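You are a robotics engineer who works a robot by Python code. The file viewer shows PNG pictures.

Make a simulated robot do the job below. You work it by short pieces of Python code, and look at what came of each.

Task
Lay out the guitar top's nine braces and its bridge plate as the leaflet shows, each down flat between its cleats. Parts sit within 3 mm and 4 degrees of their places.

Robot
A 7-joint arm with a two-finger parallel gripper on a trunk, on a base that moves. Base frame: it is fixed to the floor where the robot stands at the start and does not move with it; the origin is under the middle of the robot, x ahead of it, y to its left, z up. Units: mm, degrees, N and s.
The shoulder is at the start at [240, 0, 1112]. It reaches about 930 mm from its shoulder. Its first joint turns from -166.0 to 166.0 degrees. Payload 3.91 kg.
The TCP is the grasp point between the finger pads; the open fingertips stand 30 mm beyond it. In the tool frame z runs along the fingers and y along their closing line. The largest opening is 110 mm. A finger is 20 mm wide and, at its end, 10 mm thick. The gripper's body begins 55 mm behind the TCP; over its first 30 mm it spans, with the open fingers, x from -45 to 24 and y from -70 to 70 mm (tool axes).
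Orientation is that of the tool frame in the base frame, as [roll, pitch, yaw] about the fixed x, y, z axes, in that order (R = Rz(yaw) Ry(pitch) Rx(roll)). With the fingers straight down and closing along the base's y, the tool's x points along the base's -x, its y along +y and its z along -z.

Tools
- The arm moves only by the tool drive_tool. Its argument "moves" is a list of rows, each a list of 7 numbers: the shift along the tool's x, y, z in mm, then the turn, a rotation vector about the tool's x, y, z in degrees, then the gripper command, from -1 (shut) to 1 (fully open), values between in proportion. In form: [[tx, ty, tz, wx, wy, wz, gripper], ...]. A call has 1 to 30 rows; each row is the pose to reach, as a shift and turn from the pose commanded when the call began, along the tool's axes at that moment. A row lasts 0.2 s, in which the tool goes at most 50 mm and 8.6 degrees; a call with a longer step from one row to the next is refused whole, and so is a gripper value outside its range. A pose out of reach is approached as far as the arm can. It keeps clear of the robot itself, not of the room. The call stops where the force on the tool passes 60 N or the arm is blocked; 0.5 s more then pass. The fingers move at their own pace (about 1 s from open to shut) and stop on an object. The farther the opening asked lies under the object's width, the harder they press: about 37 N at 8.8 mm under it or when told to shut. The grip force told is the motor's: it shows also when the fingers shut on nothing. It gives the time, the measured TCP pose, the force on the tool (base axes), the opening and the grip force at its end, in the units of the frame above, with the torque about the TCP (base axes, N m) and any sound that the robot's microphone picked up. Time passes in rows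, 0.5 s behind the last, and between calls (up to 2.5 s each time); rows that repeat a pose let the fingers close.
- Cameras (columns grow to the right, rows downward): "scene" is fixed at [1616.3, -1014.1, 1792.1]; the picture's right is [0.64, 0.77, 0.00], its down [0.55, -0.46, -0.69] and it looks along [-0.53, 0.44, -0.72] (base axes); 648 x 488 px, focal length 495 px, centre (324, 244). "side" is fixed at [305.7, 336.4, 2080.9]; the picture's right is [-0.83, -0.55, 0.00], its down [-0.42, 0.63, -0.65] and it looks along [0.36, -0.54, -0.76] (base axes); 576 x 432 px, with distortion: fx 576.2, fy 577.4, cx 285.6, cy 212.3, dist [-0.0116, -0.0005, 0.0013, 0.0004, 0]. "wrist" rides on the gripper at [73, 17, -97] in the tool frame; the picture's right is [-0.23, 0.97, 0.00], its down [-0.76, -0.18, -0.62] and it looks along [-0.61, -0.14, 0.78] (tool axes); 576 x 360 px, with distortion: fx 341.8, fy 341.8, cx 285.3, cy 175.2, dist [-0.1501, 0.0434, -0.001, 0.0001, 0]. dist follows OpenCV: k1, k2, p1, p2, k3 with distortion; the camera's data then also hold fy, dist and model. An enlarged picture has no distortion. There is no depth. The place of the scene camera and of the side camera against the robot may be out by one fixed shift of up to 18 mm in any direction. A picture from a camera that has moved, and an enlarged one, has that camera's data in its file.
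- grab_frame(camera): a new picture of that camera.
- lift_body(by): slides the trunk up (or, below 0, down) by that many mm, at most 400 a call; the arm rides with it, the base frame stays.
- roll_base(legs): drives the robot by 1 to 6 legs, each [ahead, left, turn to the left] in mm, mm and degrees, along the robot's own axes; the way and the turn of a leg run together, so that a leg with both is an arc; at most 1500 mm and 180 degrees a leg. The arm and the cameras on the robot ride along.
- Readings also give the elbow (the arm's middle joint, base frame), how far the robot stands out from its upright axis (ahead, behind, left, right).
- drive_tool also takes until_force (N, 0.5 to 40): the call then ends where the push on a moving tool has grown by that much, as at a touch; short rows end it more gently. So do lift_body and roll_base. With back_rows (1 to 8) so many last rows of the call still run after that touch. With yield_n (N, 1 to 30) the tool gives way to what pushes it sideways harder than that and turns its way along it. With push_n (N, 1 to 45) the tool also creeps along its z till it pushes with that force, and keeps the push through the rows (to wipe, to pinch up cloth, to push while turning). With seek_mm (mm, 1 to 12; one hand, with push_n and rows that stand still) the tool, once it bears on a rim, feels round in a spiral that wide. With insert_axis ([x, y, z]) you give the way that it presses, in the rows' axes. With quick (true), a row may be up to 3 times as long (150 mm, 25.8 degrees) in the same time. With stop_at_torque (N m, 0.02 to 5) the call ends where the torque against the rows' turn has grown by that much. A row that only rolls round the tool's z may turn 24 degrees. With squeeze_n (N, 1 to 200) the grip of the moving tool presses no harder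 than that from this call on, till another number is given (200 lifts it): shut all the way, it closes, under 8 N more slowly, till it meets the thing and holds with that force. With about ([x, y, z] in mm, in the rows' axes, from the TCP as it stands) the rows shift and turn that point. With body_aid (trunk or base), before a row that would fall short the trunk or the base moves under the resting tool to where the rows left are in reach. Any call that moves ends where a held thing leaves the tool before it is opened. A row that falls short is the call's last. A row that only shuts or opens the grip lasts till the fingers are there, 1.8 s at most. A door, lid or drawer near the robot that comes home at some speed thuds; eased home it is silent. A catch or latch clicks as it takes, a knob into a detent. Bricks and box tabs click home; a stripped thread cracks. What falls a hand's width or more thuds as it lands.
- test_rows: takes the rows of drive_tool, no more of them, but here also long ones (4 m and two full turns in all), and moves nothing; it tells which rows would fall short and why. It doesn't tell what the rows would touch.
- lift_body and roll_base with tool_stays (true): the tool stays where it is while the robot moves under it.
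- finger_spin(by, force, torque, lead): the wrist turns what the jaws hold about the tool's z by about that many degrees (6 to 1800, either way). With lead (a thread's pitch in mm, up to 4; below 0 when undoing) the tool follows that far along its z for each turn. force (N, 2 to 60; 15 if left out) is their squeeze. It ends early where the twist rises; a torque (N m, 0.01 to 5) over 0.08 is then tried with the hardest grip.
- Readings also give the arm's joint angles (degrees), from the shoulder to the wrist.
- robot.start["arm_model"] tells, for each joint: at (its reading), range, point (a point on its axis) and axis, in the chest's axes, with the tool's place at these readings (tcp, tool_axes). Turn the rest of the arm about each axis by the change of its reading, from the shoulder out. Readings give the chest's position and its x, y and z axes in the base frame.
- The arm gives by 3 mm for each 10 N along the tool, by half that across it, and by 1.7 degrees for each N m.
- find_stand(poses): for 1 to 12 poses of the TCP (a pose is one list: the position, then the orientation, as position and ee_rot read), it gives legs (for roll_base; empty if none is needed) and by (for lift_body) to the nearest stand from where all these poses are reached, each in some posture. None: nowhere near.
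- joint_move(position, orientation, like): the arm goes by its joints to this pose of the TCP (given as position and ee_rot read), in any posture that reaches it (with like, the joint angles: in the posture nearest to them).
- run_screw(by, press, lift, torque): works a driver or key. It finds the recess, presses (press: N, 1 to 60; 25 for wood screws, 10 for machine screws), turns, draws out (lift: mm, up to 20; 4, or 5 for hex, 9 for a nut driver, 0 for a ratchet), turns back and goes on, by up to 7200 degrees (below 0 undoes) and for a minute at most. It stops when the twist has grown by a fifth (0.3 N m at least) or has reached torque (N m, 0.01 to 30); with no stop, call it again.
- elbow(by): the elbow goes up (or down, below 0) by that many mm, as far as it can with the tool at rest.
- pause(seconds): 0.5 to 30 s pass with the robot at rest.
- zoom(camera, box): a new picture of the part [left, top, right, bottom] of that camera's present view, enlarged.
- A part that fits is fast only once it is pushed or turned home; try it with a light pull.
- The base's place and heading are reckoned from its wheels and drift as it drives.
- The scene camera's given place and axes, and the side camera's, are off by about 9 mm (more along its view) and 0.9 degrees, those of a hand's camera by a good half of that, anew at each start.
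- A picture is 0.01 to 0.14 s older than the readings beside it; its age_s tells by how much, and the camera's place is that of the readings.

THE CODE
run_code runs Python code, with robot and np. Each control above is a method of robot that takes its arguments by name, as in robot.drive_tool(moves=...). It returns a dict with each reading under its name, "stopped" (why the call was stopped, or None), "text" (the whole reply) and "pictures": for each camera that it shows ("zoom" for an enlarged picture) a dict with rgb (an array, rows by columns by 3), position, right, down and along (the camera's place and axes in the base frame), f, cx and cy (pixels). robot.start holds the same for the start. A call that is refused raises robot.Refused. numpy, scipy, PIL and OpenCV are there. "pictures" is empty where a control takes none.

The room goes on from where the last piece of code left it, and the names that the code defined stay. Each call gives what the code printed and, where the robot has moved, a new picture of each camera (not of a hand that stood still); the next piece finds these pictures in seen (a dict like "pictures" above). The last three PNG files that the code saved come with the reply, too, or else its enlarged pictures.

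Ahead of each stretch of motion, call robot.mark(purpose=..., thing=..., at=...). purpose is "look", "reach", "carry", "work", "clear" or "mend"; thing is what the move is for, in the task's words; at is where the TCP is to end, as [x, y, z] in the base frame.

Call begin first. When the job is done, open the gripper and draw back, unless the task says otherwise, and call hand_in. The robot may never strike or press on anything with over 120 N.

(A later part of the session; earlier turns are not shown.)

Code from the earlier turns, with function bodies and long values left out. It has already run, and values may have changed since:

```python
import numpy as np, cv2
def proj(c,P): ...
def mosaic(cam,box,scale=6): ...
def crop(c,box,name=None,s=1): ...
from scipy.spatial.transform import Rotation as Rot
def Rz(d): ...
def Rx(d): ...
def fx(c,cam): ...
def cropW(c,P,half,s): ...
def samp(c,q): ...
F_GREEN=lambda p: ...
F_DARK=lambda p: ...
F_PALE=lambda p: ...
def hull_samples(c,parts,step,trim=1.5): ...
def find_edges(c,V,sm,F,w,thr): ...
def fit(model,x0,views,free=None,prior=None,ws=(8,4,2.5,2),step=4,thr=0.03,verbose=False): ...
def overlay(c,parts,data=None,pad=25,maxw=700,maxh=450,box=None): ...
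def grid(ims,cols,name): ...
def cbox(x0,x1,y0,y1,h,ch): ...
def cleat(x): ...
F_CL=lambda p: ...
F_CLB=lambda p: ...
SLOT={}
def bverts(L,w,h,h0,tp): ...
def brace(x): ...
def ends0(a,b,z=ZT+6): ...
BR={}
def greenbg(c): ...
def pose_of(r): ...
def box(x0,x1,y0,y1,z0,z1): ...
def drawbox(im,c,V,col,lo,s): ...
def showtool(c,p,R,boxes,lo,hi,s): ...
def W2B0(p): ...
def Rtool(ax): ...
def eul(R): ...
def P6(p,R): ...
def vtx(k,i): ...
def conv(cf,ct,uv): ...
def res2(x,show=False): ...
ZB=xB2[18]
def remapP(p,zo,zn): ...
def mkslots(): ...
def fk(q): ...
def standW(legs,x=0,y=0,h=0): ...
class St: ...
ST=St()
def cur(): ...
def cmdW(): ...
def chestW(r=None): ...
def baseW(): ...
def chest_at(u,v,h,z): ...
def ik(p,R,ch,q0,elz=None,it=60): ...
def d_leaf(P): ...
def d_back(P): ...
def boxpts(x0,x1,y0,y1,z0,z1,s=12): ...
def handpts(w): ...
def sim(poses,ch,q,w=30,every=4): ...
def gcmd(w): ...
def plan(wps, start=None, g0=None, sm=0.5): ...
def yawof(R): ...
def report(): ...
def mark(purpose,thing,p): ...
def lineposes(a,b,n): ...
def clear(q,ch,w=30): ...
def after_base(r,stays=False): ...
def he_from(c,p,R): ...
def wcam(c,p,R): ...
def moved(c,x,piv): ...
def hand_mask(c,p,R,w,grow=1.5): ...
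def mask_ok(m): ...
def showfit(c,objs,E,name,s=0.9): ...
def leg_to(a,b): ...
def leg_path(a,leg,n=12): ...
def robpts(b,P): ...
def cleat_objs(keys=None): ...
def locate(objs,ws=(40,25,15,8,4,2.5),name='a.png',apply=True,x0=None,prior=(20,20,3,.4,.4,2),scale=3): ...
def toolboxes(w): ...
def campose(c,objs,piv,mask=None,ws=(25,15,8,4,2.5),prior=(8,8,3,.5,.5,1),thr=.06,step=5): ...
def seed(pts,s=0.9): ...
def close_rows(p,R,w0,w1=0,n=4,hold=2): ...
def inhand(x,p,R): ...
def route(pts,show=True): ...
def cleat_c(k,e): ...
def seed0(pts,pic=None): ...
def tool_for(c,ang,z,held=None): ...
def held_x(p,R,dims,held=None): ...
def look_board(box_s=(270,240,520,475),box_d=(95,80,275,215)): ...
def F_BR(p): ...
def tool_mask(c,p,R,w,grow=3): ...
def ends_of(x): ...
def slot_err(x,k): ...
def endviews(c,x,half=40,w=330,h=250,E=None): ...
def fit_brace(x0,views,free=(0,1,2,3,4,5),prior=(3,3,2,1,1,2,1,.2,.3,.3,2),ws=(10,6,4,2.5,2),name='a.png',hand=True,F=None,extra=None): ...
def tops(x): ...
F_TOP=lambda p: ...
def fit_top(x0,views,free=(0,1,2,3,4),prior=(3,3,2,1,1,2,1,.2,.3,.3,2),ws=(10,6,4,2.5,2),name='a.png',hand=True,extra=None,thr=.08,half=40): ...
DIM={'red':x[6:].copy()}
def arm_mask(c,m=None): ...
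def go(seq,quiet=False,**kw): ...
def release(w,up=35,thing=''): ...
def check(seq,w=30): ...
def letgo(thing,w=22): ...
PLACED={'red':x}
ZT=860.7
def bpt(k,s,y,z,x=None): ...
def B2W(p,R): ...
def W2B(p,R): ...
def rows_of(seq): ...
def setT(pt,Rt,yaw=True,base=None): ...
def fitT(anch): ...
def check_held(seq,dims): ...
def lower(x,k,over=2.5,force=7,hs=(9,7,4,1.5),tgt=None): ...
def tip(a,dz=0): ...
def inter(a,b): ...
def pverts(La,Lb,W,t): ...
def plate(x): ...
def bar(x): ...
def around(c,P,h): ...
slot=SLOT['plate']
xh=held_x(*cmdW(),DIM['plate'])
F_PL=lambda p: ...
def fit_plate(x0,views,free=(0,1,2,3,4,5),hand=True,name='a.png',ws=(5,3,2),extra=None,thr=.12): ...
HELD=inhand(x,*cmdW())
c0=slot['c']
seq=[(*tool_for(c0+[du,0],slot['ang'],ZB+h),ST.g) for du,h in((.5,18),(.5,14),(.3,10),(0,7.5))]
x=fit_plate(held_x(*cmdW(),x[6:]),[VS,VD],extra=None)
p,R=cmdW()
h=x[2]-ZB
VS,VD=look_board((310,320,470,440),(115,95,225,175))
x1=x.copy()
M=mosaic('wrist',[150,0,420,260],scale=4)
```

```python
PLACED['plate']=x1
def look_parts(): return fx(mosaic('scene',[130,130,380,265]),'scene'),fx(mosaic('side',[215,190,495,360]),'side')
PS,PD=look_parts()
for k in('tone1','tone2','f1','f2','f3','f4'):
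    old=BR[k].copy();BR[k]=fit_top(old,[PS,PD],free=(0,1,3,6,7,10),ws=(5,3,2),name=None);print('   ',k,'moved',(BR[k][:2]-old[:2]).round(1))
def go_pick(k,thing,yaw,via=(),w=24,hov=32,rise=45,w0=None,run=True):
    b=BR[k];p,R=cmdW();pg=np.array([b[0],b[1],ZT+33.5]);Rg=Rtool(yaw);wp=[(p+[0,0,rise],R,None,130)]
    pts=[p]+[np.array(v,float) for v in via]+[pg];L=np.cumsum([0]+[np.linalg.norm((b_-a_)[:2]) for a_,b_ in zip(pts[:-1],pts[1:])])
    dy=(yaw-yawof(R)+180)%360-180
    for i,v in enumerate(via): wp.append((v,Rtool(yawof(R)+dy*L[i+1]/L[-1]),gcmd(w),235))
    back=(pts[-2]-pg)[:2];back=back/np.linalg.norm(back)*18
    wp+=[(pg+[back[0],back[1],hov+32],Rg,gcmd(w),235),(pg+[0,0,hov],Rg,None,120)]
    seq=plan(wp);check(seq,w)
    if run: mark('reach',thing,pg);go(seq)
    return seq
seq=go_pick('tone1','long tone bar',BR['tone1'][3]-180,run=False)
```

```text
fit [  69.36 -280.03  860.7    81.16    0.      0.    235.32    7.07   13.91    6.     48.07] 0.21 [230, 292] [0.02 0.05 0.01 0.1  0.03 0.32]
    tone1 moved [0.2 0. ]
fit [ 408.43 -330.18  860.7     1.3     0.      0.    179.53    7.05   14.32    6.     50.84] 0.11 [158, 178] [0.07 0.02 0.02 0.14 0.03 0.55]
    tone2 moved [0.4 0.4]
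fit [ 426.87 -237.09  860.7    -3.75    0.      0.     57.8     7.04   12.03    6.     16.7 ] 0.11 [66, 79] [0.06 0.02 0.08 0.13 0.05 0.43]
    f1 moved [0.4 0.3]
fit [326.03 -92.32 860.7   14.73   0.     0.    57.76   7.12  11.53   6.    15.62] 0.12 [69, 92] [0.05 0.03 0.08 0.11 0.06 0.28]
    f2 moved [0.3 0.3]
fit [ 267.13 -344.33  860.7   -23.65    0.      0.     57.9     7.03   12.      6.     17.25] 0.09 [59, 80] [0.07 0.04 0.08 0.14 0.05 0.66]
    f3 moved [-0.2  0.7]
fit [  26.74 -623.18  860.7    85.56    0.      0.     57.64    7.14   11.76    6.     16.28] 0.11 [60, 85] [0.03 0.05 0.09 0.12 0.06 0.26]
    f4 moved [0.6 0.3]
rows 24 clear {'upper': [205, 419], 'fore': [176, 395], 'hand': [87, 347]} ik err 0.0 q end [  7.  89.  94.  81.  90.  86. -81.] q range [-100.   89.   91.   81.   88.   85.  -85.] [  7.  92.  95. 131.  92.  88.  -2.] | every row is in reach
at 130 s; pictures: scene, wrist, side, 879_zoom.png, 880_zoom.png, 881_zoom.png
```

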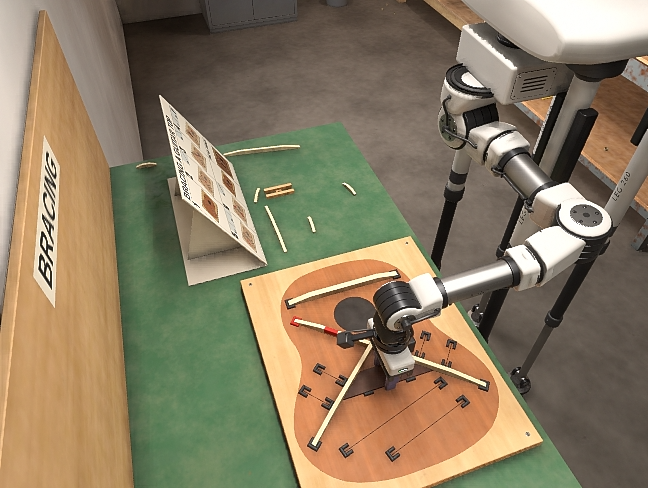

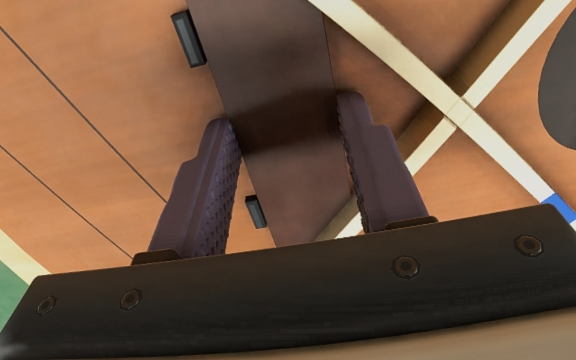

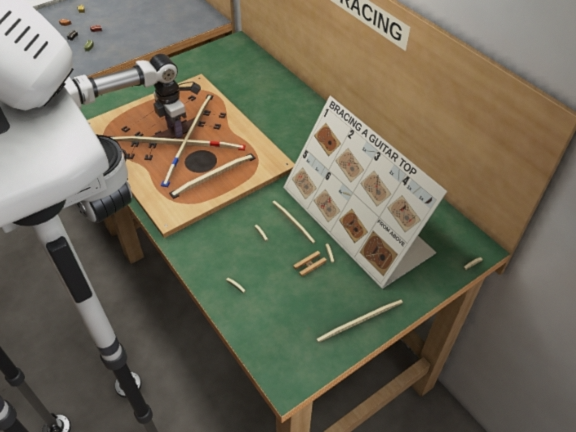

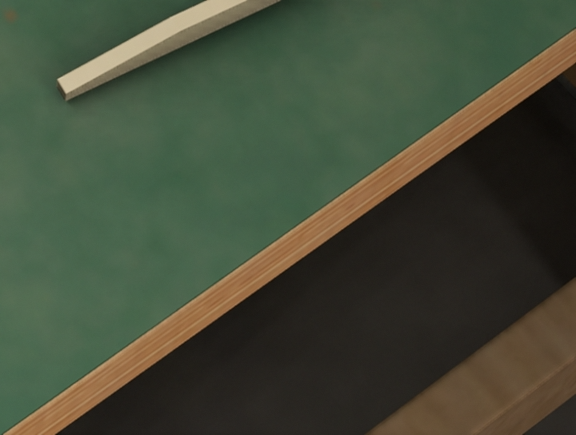

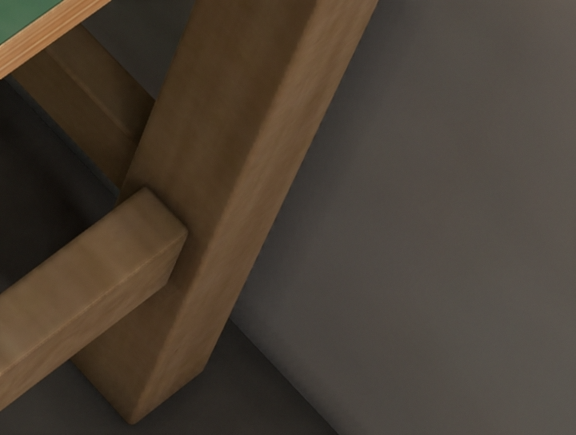

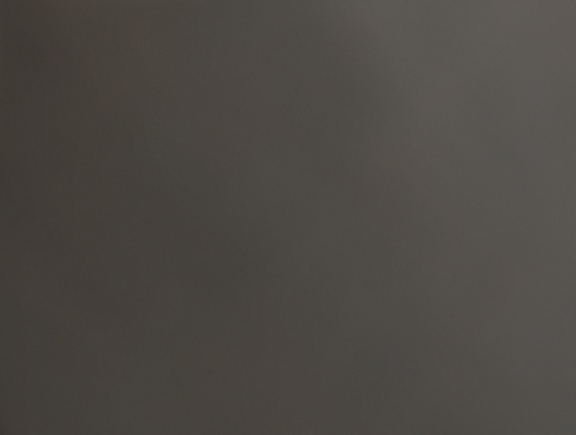

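```python
r=letgo('bridge plate',53);print(r['width'],r['stopped'])
seq=go_pick('tone1','long tone bar',BR['tone1'][3]-180)
VS,VD=look_board()
xq=fit_plate(PLACED['plate'],[VS,VD],hand=True,extra=[brace(PLACED[k])[0] for k in('red','blue')],name='b.png',ws=(3,2));PLACED['plate']=xq
for k in('red','blue','cross'):
    x=fit_top(PLACED[k],[VS,VD],ws=(4,2.5,2),name=None);slot_err(x,k)
def hover_check(k,others=()):
    cc=locate([(brace(BR[j]),F_GREEN) for j in (k,)+tuple(others)],ws=(18,10,5,2.5),apply=False,prior=(2,2,.4,.1,.1,.4),name='a.png')
    p,R=ST.last['p'],ST.last['R'];print('tool seen',p.round(2),yawof(R).round(2),'cmd',cmdW()[0].round(2),yawof(cmdW()[1]).round(2))
hover_check('tone1')
```

```text
53.1 None
rows 24 clear {'upper': [205, 418], 'fore': [176, 395], 'hand': [87, 347]} ik err 0.0 q end [  7.  89.  94.  81.  90.  86. -81.] q range [-100.   89.   91.   81.   88.   85.  -85.] [  7.  92.  95. 131.  92.  88.  -2.] | every row is in reach
t 136.3 stopped None | W [  69.6 -278.8  925.3] yaw -98.64 z-axis [-0.2   0.03] | err [ 0.3  1.2 -0.9] [0.03 0.2  0.2 ]
  F [0.0, 0.4, 0.7] T [-0.01, 0.02, 0.01] w 24.6 gf 0.1 q [7.2, 90.2, 94.0, 80.5, 89.1, 85.9, -81.1] elbowW [ 432. -243. 1155.] chest z 1156.4 base [525.3 343.9 -91.9]
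  >> joints allow a turn about the tool's z of: [250.0, -90.0]
[ 896.68 -237.87  880.77  -90.17    0.06   -0.77  190.84   88.33   44.59    3.95] 0.13 [197, 97] [0.02 0.19 0.04 0.02 0.04 0.09]
  plate off by [0.18 0.03] yaw -0.12 corner heights [-0.24 -0.45  0.2   0.3 ]
fit [ 849.36 -215.04  880.65   49.01    0.06    0.    407.51    8.09   15.96    6.     65.5 ] 0.15 [619, 304] [0.03 0.03 0.02 0.01 0.01]
  red: along 0.46  across ends -0.30 0.13  height ends 0.05 -0.40  roll 0.0  L 407.51 of 408.41
fit [ 849.17 -260.22  880.59  -49.04   -0.02    0.    407.99    8.04   15.89    6.     59.53] 0.14 [564, 201] [0.03 0.03 0.04 0.01 0.02]
  blue: along 0.06  across ends 0.29 0.23  height ends -0.29 -0.17  roll 0.0  L 407.99 of 408.55
fit [ 667.23 -236.82  880.04  -90.18    0.18    0.    262.38   11.95   15.95    6.     50.38] 0.17 [360, 10] [0.2  0.07 0.27 0.08 0.1 ]
  cross: along 0.86  across ends 0.36 -0.19  height ends -1.20 -0.36  roll 0.0  L 262.38 of 263.35
seen-read: dp [0.42 1.13 1.49] dr [0.08 0.38 0.4 ] n 321 med 0.1
tool seen [  70.06 -277.67  926.79] -98.24 cmd [  69.36 -280.03  926.2 ] -98.84
at 136 s; pictures: scene, wrist, side, b.png, a.png
```

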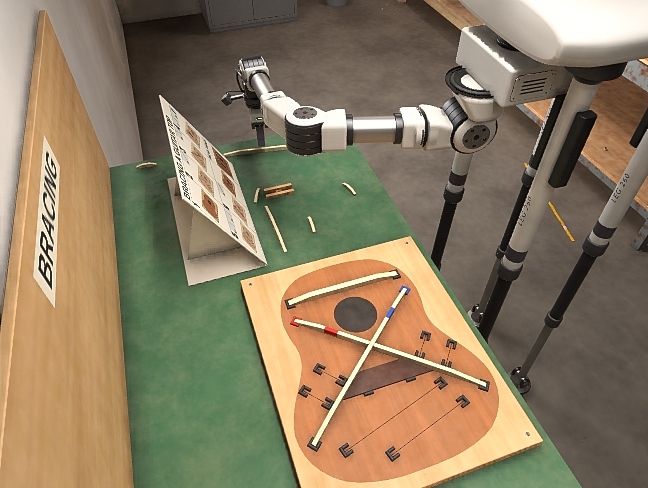

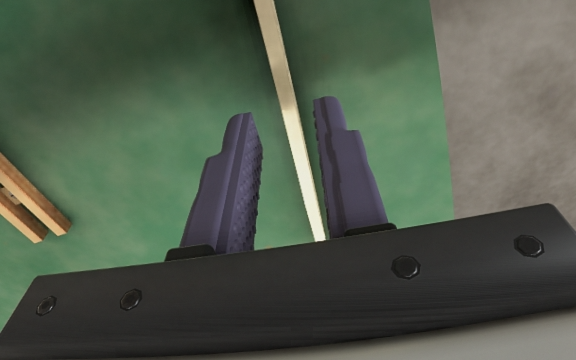

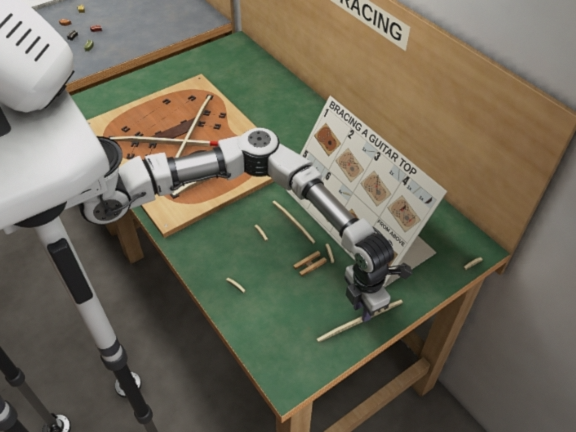

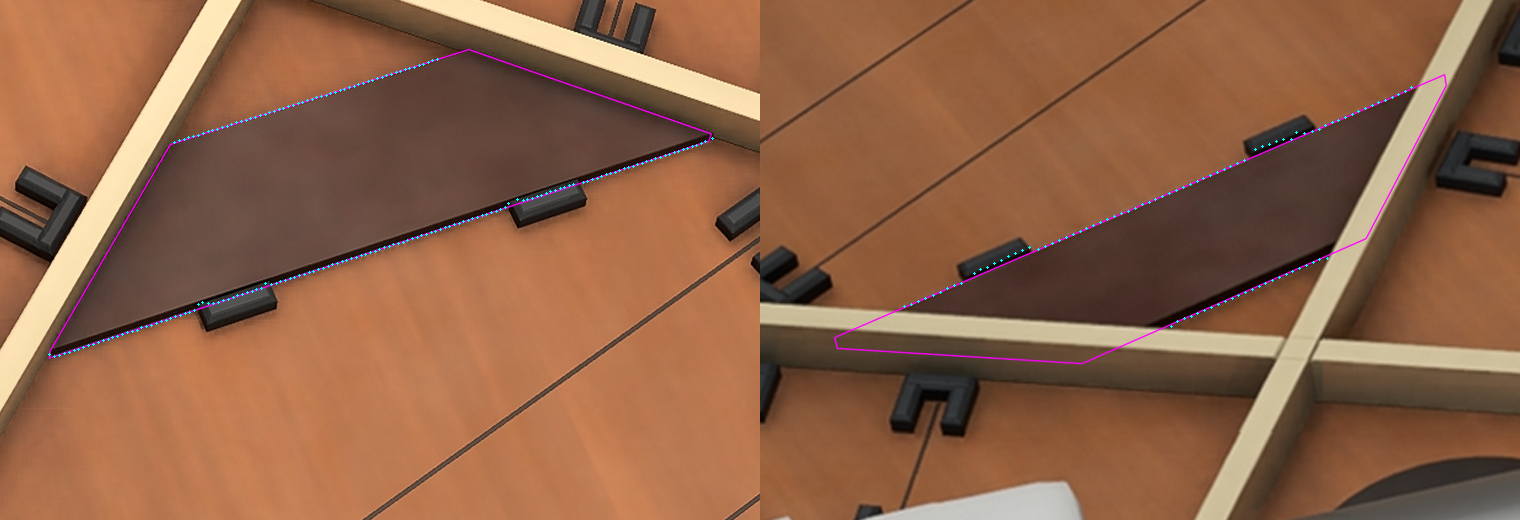

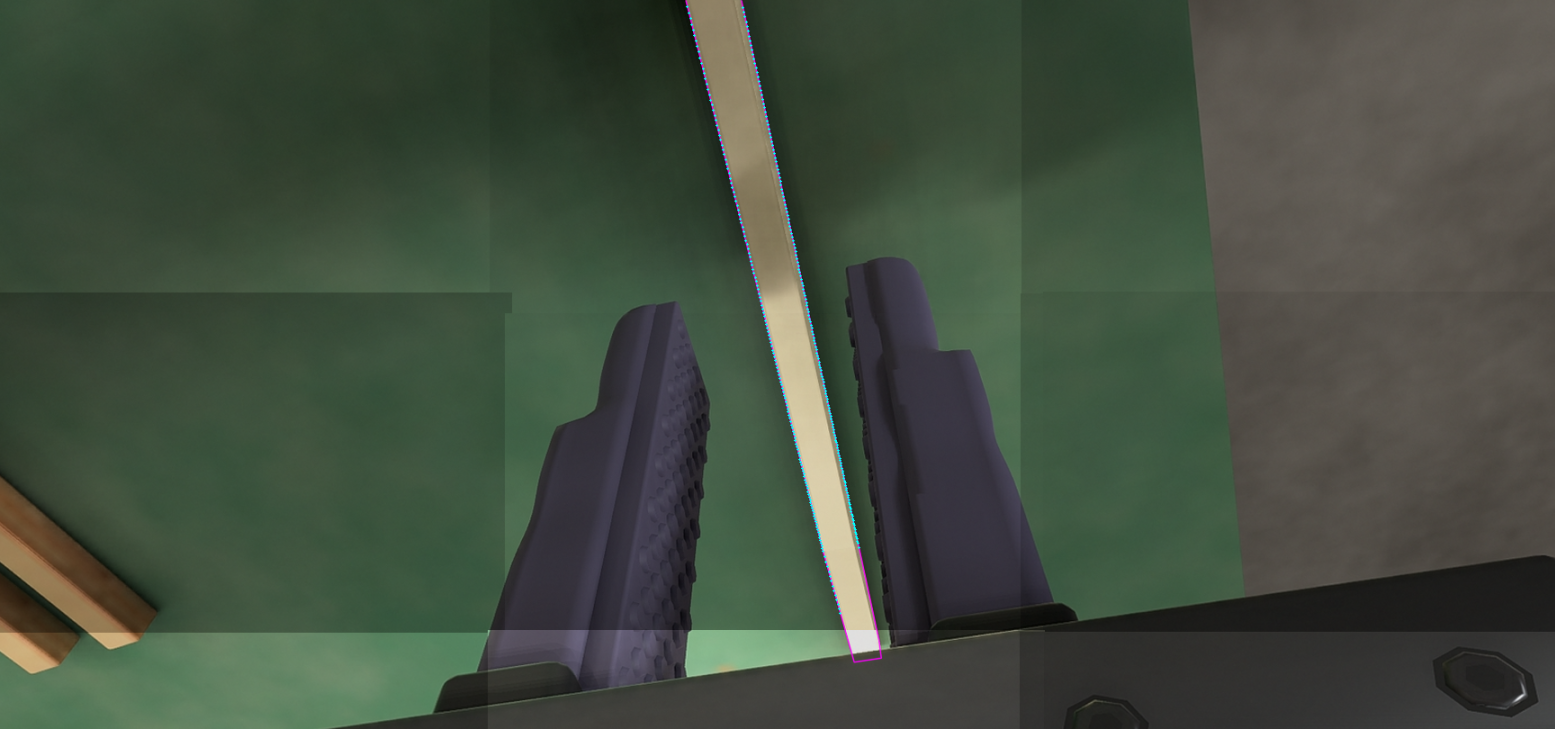

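```python
def grasp(k,w=24,z=33.5,corr=None):
    b=BR[k];p,R=cmdW();e=np.zeros(2) if corr is None else np.array(corr);pg=np.array([b[0]-e[0],b[1]-e[1],ZT+z])
    r=go(plan([(pg,R,None,70)],sm=.4)+close_rows(pg,R,w,0,2,2));return r
r=grasp('tone1',corr=(.5,1.))
PS,PD=look_parts()
x=fit_top(BR['tone1'],[PS,PD],free=(0,1,3),ws=(5,3,2));DIM['tone1']=x[6:].copy()
def set_held(x):
    global HELD
    t,Rh=inhand(x,*cmdW());print('in hand',t.round(2),np.degrees(Rot.from_matrix(cmdW()[1]@Rh@cmdW()[1].T@Rtool(yawof(cmdW()[1]))@Rx(180).T@Rz(-x[3])).as_rotvec()).round(2) if 0 else round((x[3]-yawof(cmdW()[1])+90)%180-90,2));HELD=(np.array([t[0],0,t[2]]),Rh)
set_held(x)
def carry_seq(k,slotk,via=(),hov=12,rise=45,flip=None):
    s=SLOT[slotk];p,R=cmdW();x=held_x(p,R,DIM[k]);dy=(s['ang']-x[3]+90)%180-90
    if flip: dy+=180*flip
    ph,Rh=tool_for(s['c'],x[3]+dy,ZB+hov);wp=[(p+[0,0,rise],R,None,130)]
    pts=[p]+[np.array(v,float) for v in via]+[ph];L=np.cumsum([0]+[np.linalg.norm((b_-a_)[:2]) for a_,b_ in zip(pts[:-1],pts[1:])])
    for i,v in enumerate(via): wp.append((v,Rz(dy*L[i+1]/L[-1])@R,None,235))
    back=(pts[-2]-ph)[:2];back=back/np.linalg.norm(back)*18
    wp+=[(ph+[back[0],back[1],45],Rh,None,235),(ph,Rh,None,110)];seq=plan(wp);check(seq,8);check_held(seq,DIM[k]);print('turn',round(dy,1))
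    return seq,ph
seq,ph=carry_seq('tone1','tone1',via=[(160,-225,965)])
```

```text
t 138.9 stopped None | W [  69.1 -280.9  895.5] yaw -98.64 z-axis [-0.2   0.03] | err [0.2 0.1 1.3] [0.03 0.2  0.2 ]
  F [0.0, -0.1, -0.6] T [-0.01, -0.01, -0.02] w 5.5 gf 37.0 q [7.6, 88.0, 96.0, 79.6, 90.9, 83.5, -80.8] elbowW [ 430. -243. 1139.] chest z 1156.4 base [525.3 343.9 -91.9]
  >> mean force: [-0.17, 0.16, 0.07]
  >> joints allow a turn about the tool's z of: [250.0, -90.0]
fit [  69.34 -279.57  860.7    81.3     0.      0.    235.32    7.07   13.91    6.     48.07] 0.21 [148, 171] [0.02 0.05 0.01]
in hand [-1.51 -0.26 33.5 ] 0.14
rows 26 clear {'upper': [202, 420], 'fore': [163, 402], 'hand': [76, 346]} ik err 0.0 q end [-96.  89.  93.  84.  91.  87.  -5.] q range [-99.  88.  89.  80.  86.  84. -95.] [  7.  95.  96. 134.  91.  90.  -5.] | every row is in reach
held part: leaflet 28 back board 326
turn 24.1
at 139 s; pictures: scene, wrist, side, a.png
```

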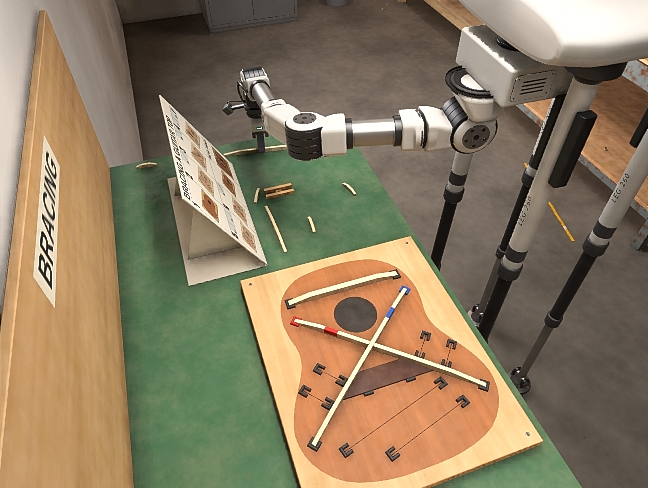

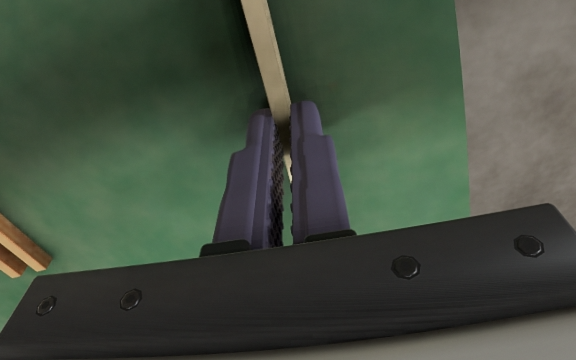

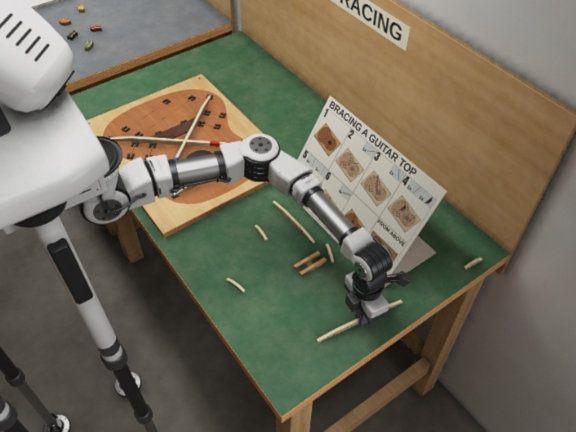

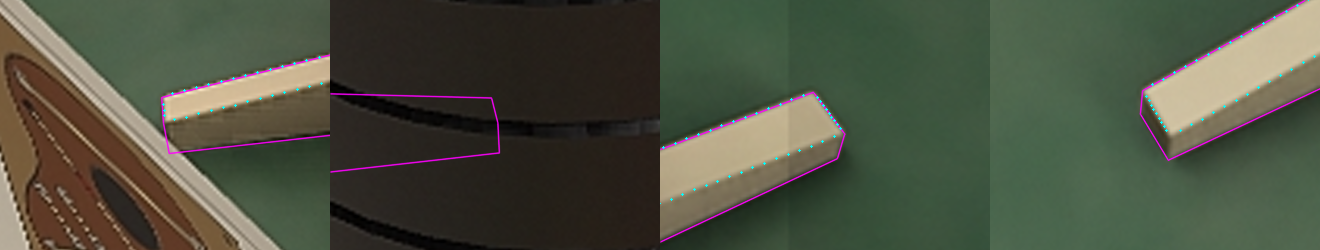

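```python
mark('carry','long tone bar',ph-[0,0,12]);r=go(seq)
VS,VD=look_board((320,350,490,475),(105,80,225,160))
x=fit_top(held_x(*cmdW(),DIM['tone1']),[VS,VD],free=(0,1,2,3,4,6));slot_err(x,'tone1')
```

```text
t 144.6 stopped None | W [ 978.6 -252.5  927.6] yaw -74.54 z-axis [0.07 0.12] | err [-0.9  0.9  1.3] [ 0.12 -0.07  0.19]
  F [-0.1, 0.3, -0.1] T [0.01, -0.01, 0.02] w 5.5 gf 37.4 q [-95.7, 89.3, 92.8, 83.1, 90.4, 87.2, -5.0] elbowW [ 889.   93. 1149.] chest z 1156.7 base [525.3 343.9 -91.9]
  >> joints allow a turn about the tool's z of: [170.0, -170.0]
fit [ 978.21 -251.18  892.55  105.51   -0.19    0.    235.21    7.07   13.91    6.     48.07] 0.14 [207, 158] [0.02 0.03 0.03 0.01 0.02 0.07]
  tone1: along -0.90  across ends -0.81 -0.42  height ends 12.12 11.35  roll 0.0  L 235.21 of 236.05
at 145 s; pictures: scene, wrist, side, a.png
```

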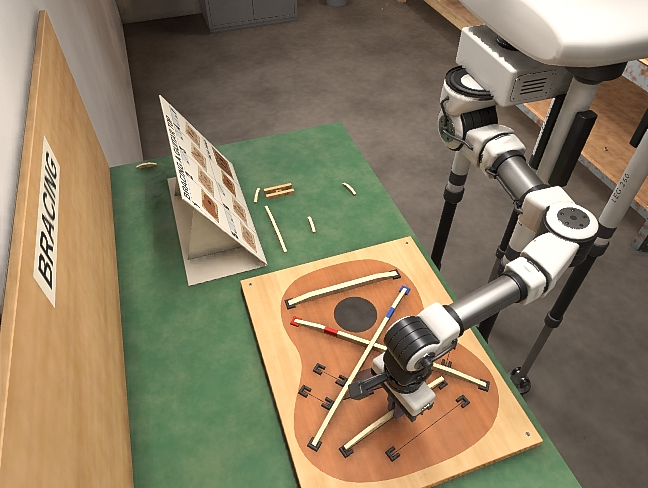

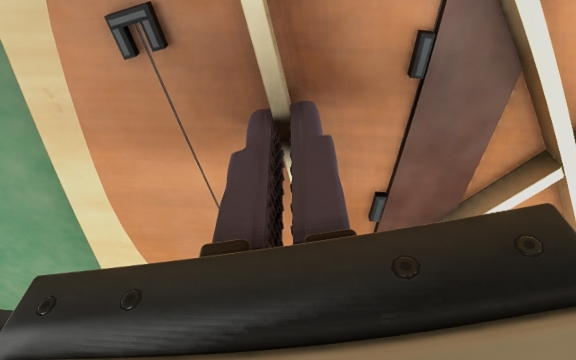

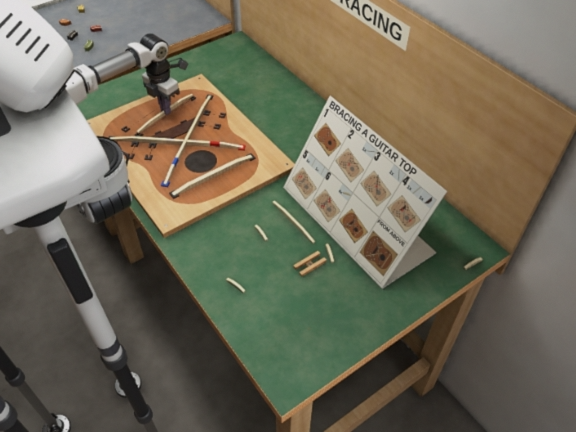

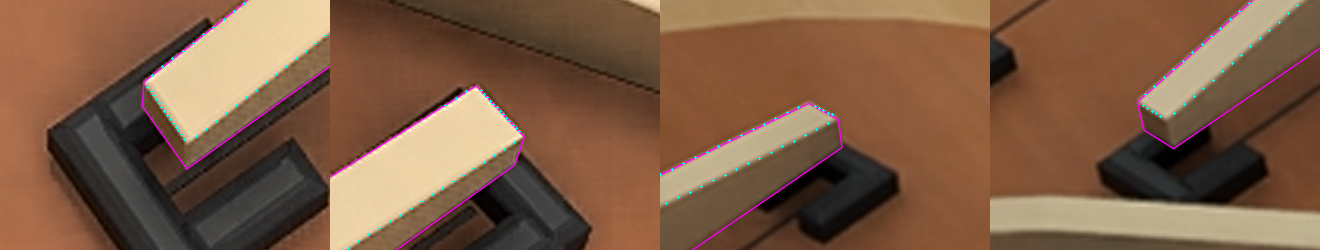

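```python
BIAS=np.array([.12,.18])
def step_to(x,k,h,force=4):
    s=SLOT[k];p,R=cmdW();dy=(s['ang']-x[3]+90)%180-90;Rn=Rz(dy)@R
    pn=np.array([*(s['c']+BIAS),ZB+h])+Rz(dy)@(p-x[:3]);pm=pn+[0,0,(x[2]-ZB-h)/2]
    xn=x.copy();xn[:3]=[*(s['c']+BIAS),ZB+h];xn[3]+=dy
    go([(pm,Rn,ST.g),(pn,Rn,ST.g)],until_force=force);return xn
def seat(x,k,force=7,gain=1.):
    s=SLOT[k];p,R=cmdW();dy=((s['ang']-x[3]+90)%180-90)*gain;Rn=Rz(dy)@R;h=x[2]-ZB
    pn=p+np.array([*(s['c']+BIAS-x[:2]),0])*gain
    go([(pn+[0,0,z-h],Rn,ST.g) for z in(min(h-1,5.5),3,.5,-1.2,-2.5)],until_force=force)
    xn=x.copy();xn[:3]=[*(s['c']+BIAS),ZB];xn[3]+=dy;xn[4]=0;return xn
DIM['tone1']=x[6:].copy();xn=step_to(x,'tone1',7)
VS,VD=look_board((320,350,490,475),(105,80,225,160))
x=fit_top(xn,[VS,VD],ws=(6,4,2.5,2));slot_err(x,'tone1')
```

```text
t 145.5 stopped None | W [ 979.8 -252.9  922.1] yaw -74.54 z-axis [0.07 0.12] | err [-0.6  1.   0.5] [ 0.12 -0.07  0.29]
  F [-0.1, 0.5, -0.7] T [-0.03, 0.0, 0.02] w 5.5 gf 36.8 q [-95.6, 89.0, 93.1, 82.8, 90.7, 86.8, -4.9] elbowW [ 881.   93. 1149.] chest z 1156.7 base [525.3 343.9 -91.9]
  >> joints allow a turn about the tool's z of: [170.0, -170.0]
fit [ 978.97 -251.42  887.61  105.5    -0.18    0.    235.21    7.07   13.91    6.     48.07] 0.15 [197, 156] [0.02 0.03 0.03 0.01 0.02]
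  tone1: along -0.47  across ends -0.14 0.24  height ends 7.15 6.43  roll 0.0  L 235.21 of 236.05
at 145 s; pictures: scene, wrist, side, a.png
```

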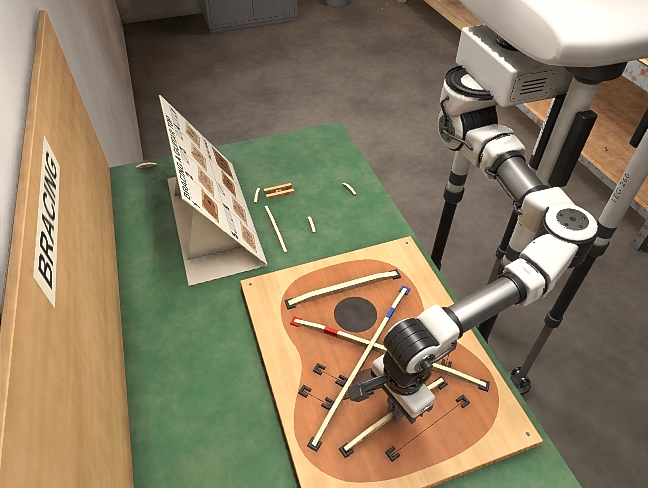

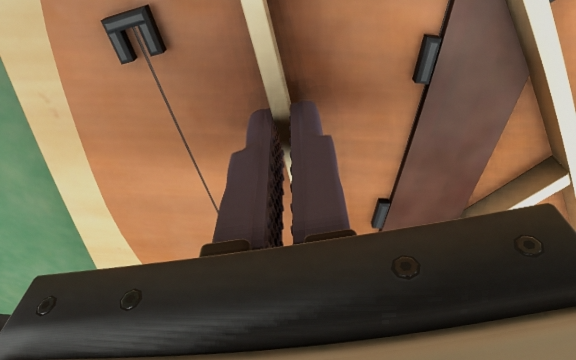

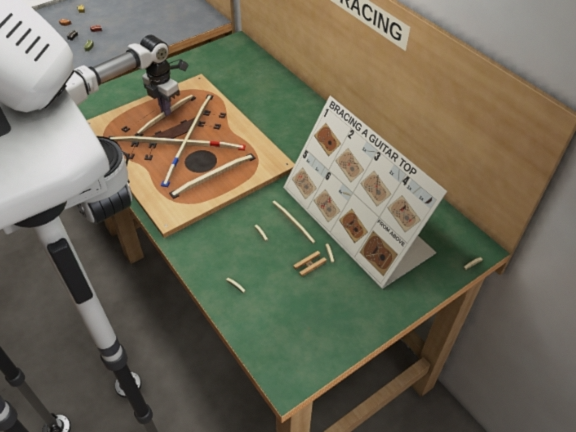

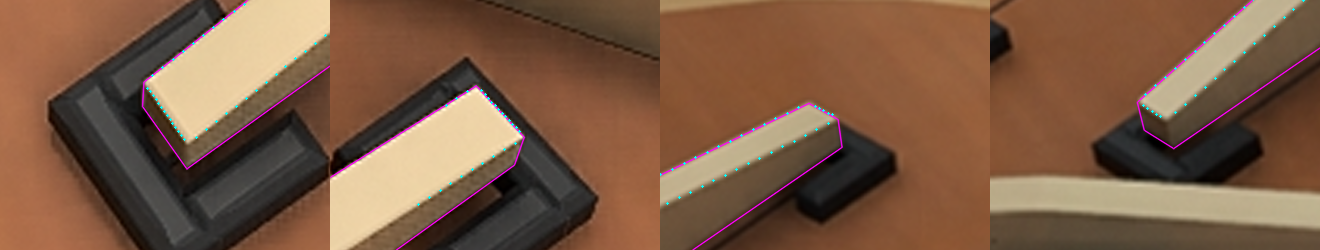

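```python
xn=seat(x,'tone1')
VS,VD=look_board((320,350,490,475),(105,80,225,160))
x=fit_top(xn,[VS,VD],ws=(10,6,4,2.5,2));slot_err(x,'tone1')
```

```text
t 147.1 stopped stopped in row 5: the force on the tool changed by as much as was asked; the commanded pose now lies on the row's line, as far along as the tool got | W [ 981.2 -252.8  917.5] yaw -74.94 z-axis [ 0.08 -0.29] | err [ 0.6  1.4 -0. ] [-0.29 -0.08 -0.02]
  F [-1.0, 2.2, 1.4] T [-0.06, 0.04, 0.0] w 5.5 gf 37.1 q [-95.7, 88.6, 93.4, 82.9, 91.0, 86.1, -4.5] elbowW [ 888.   95. 1143.] chest z 1156.6 base [525.3 343.9 -91.9]
  >> joints allow a turn about the tool's z of: [170.0, -170.0]
  >> stopped in row 5: the force on the tool changed by as much as was asked; the commanded pose now lies on the row's line, as far along as the tool got
fit [ 979.69 -252.33  882.99  105.2     1.19    0.    235.21    7.07   13.91    6.     48.07] 0.13 [190, 159] [0.02 0.03 0.03 0.01 0.02]
  tone1: along 0.59  across ends 0.93 0.07  height ends -0.27 4.61  roll 0.0  L 235.21 of 236.05
at 147 s; pictures: scene, wrist, side, a.png
```

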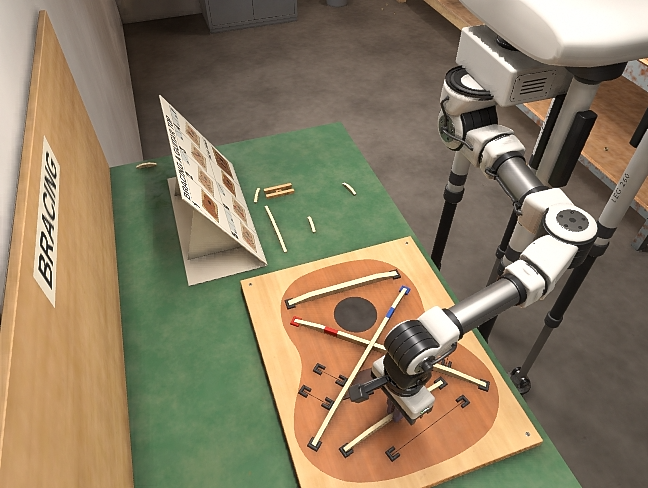

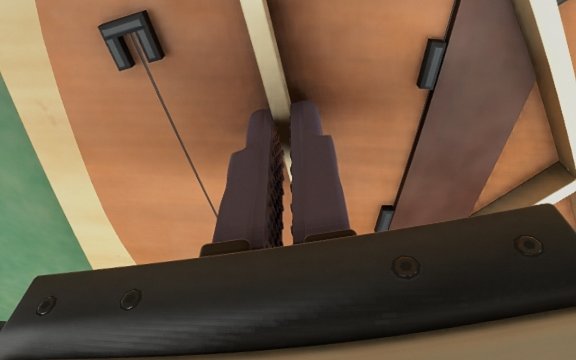

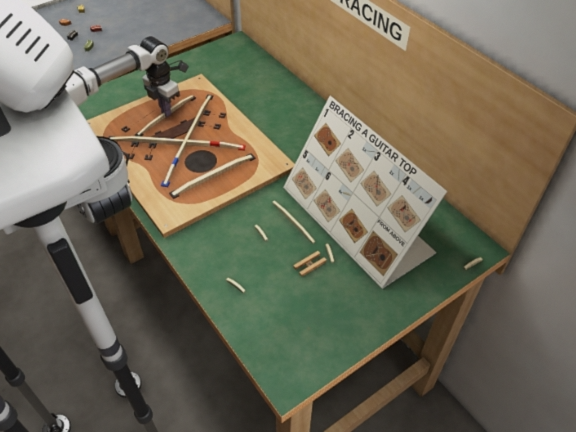

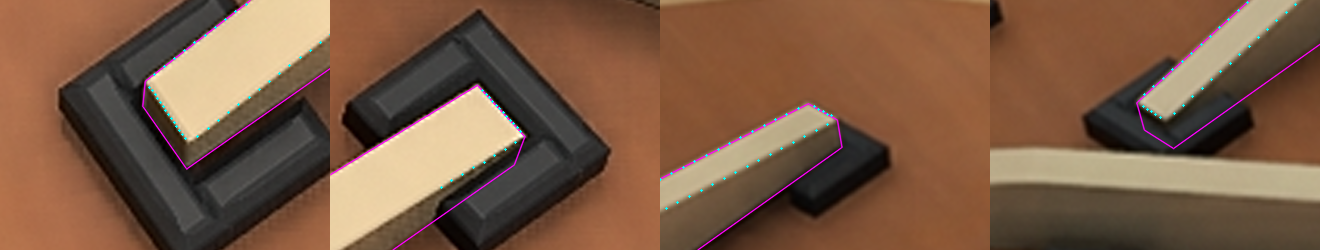

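```python
def unhang(x,k,thing,slide=1.4):
    s=SLOT[k];p,R=cmdW();e=sorted(ends_of(x),key=lambda P:P[2]);lo,hi=e;d=(lo-hi);L=np.linalg.norm(d[:2]);ang=np.degrees(np.arctan2(hi[2]-lo[2],L));d=np.array([d[0],d[1],0])/L
    n=np.cross([0,0,1],d);lat=n*(n[:2]@(s['c']+BIAS-x[:2]));dy=(s['ang']-x[3]+90)%180-90
    p=x[:3]+Rz(dy)@(p-x[:3]);R=Rz(dy)@R;sh=d*slide+lat
    def tip(f,dz=0):
        Q=Rot.from_rotvec(-n*np.radians(ang*f)).as_matrix();return (lo+Q@(p-lo)+sh+[0,0,dz],Q@R,ST.g)
    assert (Rot.from_rotvec(-n*np.radians(ang)).as_matrix()@(hi-lo))[2]<.1
    mark('work',thing,tip(1)[0]);go([tip(0,.3),tip(0,.3),tip(.5),tip(1),tip(1,-1.1),tip(1,-2.2)],until_force=10)
unhang(x,'tone1','long tone bar',1.3)
VS,VD=look_board((320,350,490,475),(105,80,225,160))
x=fit_top(xn,[VS,VD],ws=(10,6,4,2.5,2));slot_err(x,'tone1')
```

```text
t 148.4 stopped None | W [ 981.  -252.6  913.9] yaw -74.84 z-axis [-0.14  0.89] | err [0.9 1.1 1.1] [-0.25 -0.17 -0.13]
  F [0.0, 0.0, 3.0] T [-0.21, 0.07, -0.01] w 5.5 gf 37.2 q [-95.0, 88.6, 93.8, 82.0, 90.9, 86.8, -4.4] elbowW [ 887.   91. 1147.] chest z 1156.8 base [525.3 343.9 -91.9]
  >> joints allow a turn about the tool's z of: [170.0, -170.0]
fit [ 979.28 -251.3   880.52  105.28   -0.03    0.    235.21    7.07   13.91    6.     48.07] 0.13 [196, 157] [0.02 0.03 0.03 0.01 0.02]
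  tone1: along -0.50  across ends 0.65 0.10  height ends -0.24 -0.35  roll 0.0  L 235.21 of 236.05
at 148 s; pictures: scene, wrist, side, a.png
```

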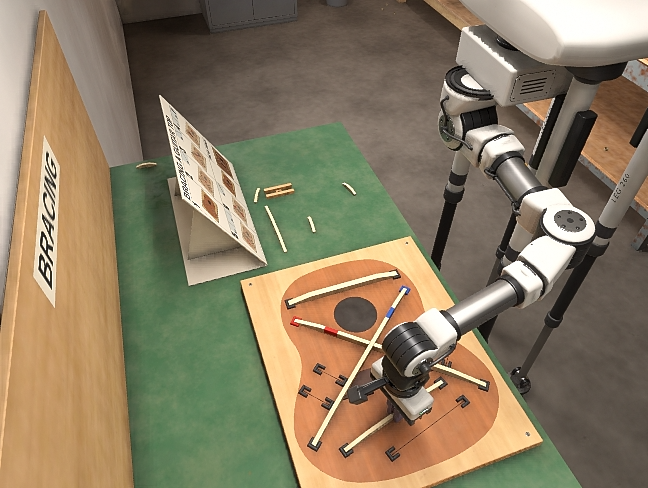

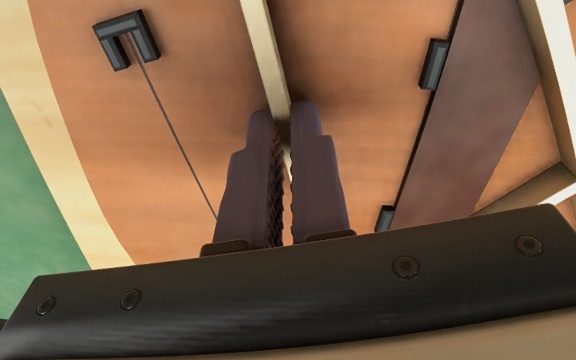

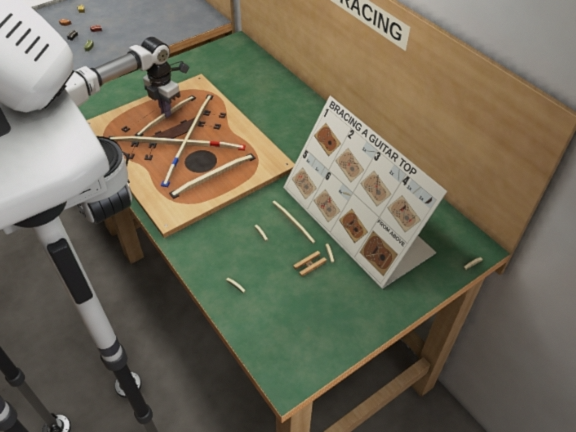

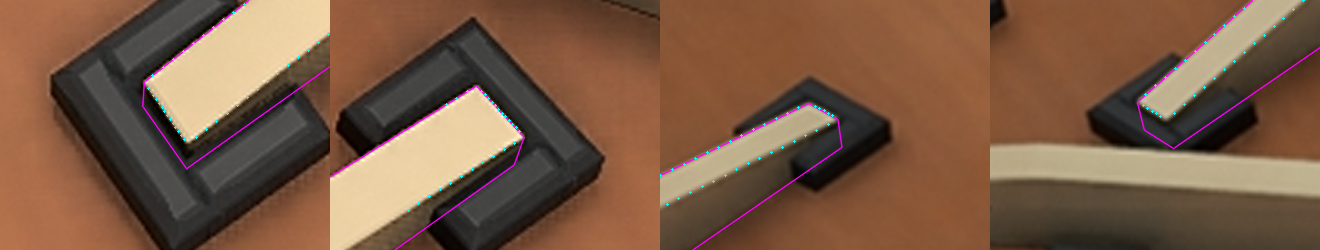

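```python
PLACED['tone1']=x
r=letgo('long tone bar',20);print(r['width'],r['stopped'])
seq=go_pick('tone2','short tone bar',BR['tone2'][3],run=False)
```

```text
20.1 None
rows 18 clear {'upper': [328, 491], 'fore': [132, 355], 'hand': [38, 344]} ik err 0.0 q end [ -45.   92.   95.  114.   91.   85. -163.] q range [ -96.   89.   91.   83.   87.   85. -163.] [-45.  94.  95. 121.  91.  90.  -5.] | every row is in reach
at 149 s; pictures: scene, wrist, side
```

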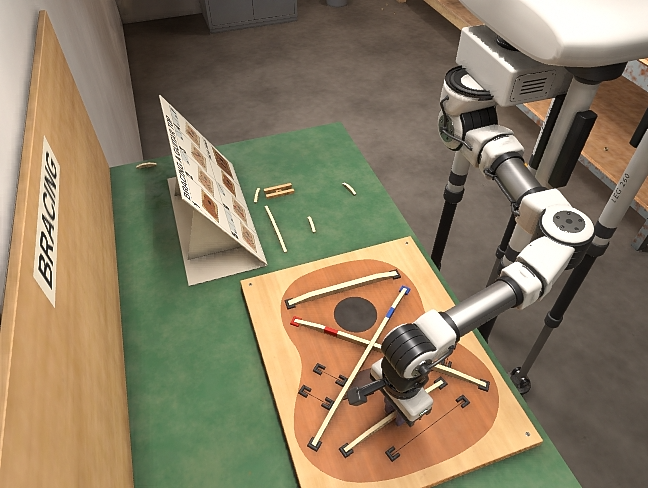

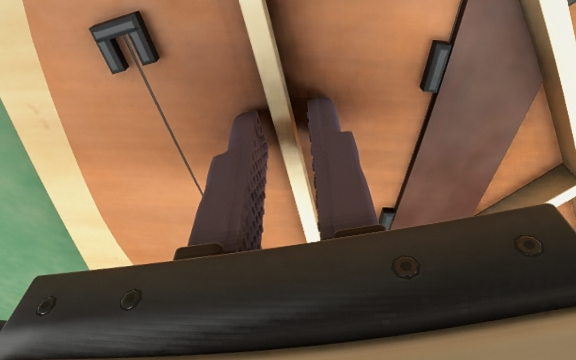

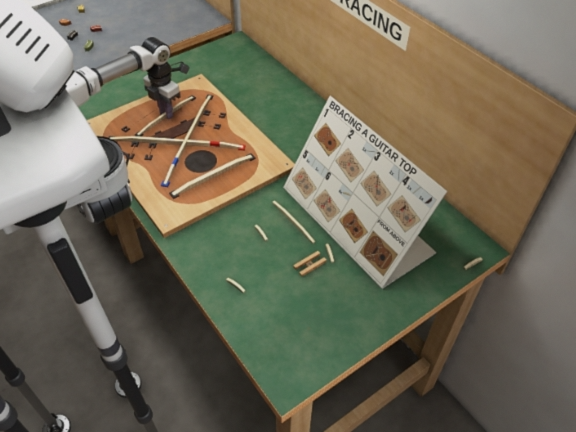

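```python
seq=go_pick('tone2','short tone bar',BR['tone2'][3]-180,via=[(640,-265,965)],run=False)
```

```text
rows 20 clear {'upper': [323, 491], 'fore': [132, 355], 'hand': [38, 344]} ik err 0.0 q end [-45.  89.  94. 114.  92.  87.  17.] q range [-97.  89.  89.  83.  88.  87.  -5.] [-45.  92.  94. 126.  92.  90.  17.] | every row is in reach
at 149 s; pictures: scene, wrist, side
```

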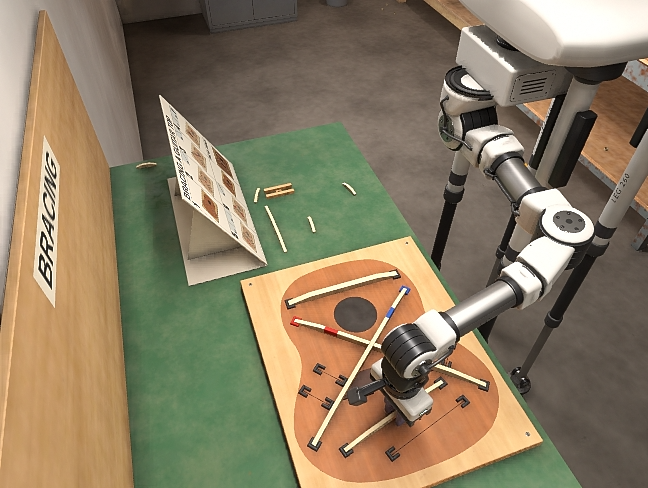

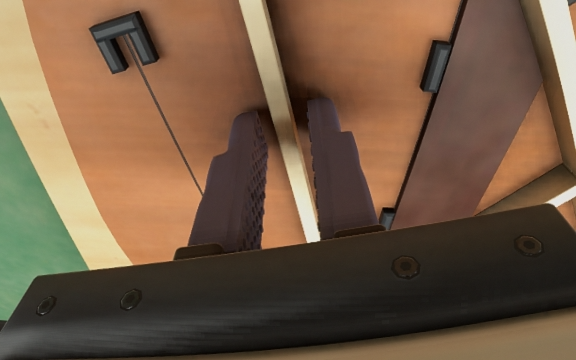

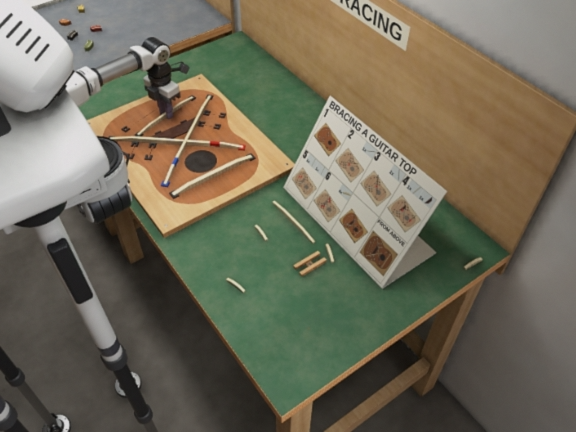

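```python
b=BR['tone2'];mark('reach','short tone bar',[b[0],b[1],ZT+33.5]);r=go(seq)
hover_check('tone2',('f1',))
qq,e=ik(cmdW()[0]-[0,0,32],cmdW()[1],chestW(),ST.r['joint angles']);print(clear(qq,chestW(),24))
VS,VD=look_board((320,350,490,475),(105,80,225,160))
x=fit_top(PLACED['tone1'],[VS,VD],ws=(4,2.5,2),name=None);slot_err(x,'tone1')
```

```text
t 153.7 stopped None | W [ 408.7 -330.2  925.7] yaw -178.84 z-axis [0.2 0.1] | err [ 0.2 -0.  -0.5] [ 0.1  -0.2  -0.15]
  F [0.8, 0.0, -0.1] T [0.01, -0.01, -0.02] w 23.8 gf 0.0 q [-44.5, 90.5, 93.9, 113.6, 91.0, 86.4, 17.6] elbowW [ 741. -182. 1154.] chest z 1153.9 base [525.3 343.9 -91.9]
  >> joints allow a turn about the tool's z of: [150.0, -190.0]
seen-read: dp [ 0.53 -0.54  1.16] dr [ 0.23 -0.06  0.39] n 444 med 0.51
tool seen [ 409.2  -330.73  926.86] -178.45 cmd [ 408.43 -330.18  926.2 ] -178.7
{'upper': (317, 491), 'fore': (116, 355), 'hand': (27, 344), 'elbow': array([ 737., -184., 1139.])}
fit [ 976.15 -249.15  872.11  104.81   -1.57    0.    235.21    7.07   13.91    6.     48.07] 0.08 [378, 0] [0.74 0.5  1.98 0.11 0.37]
  tone1: along -3.41  across ends -0.84 -3.29  height ends -5.49 -11.93  roll 0.0  L 235.21 of 236.05
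at 154 s; pictures: scene, wrist, side, a.png
```

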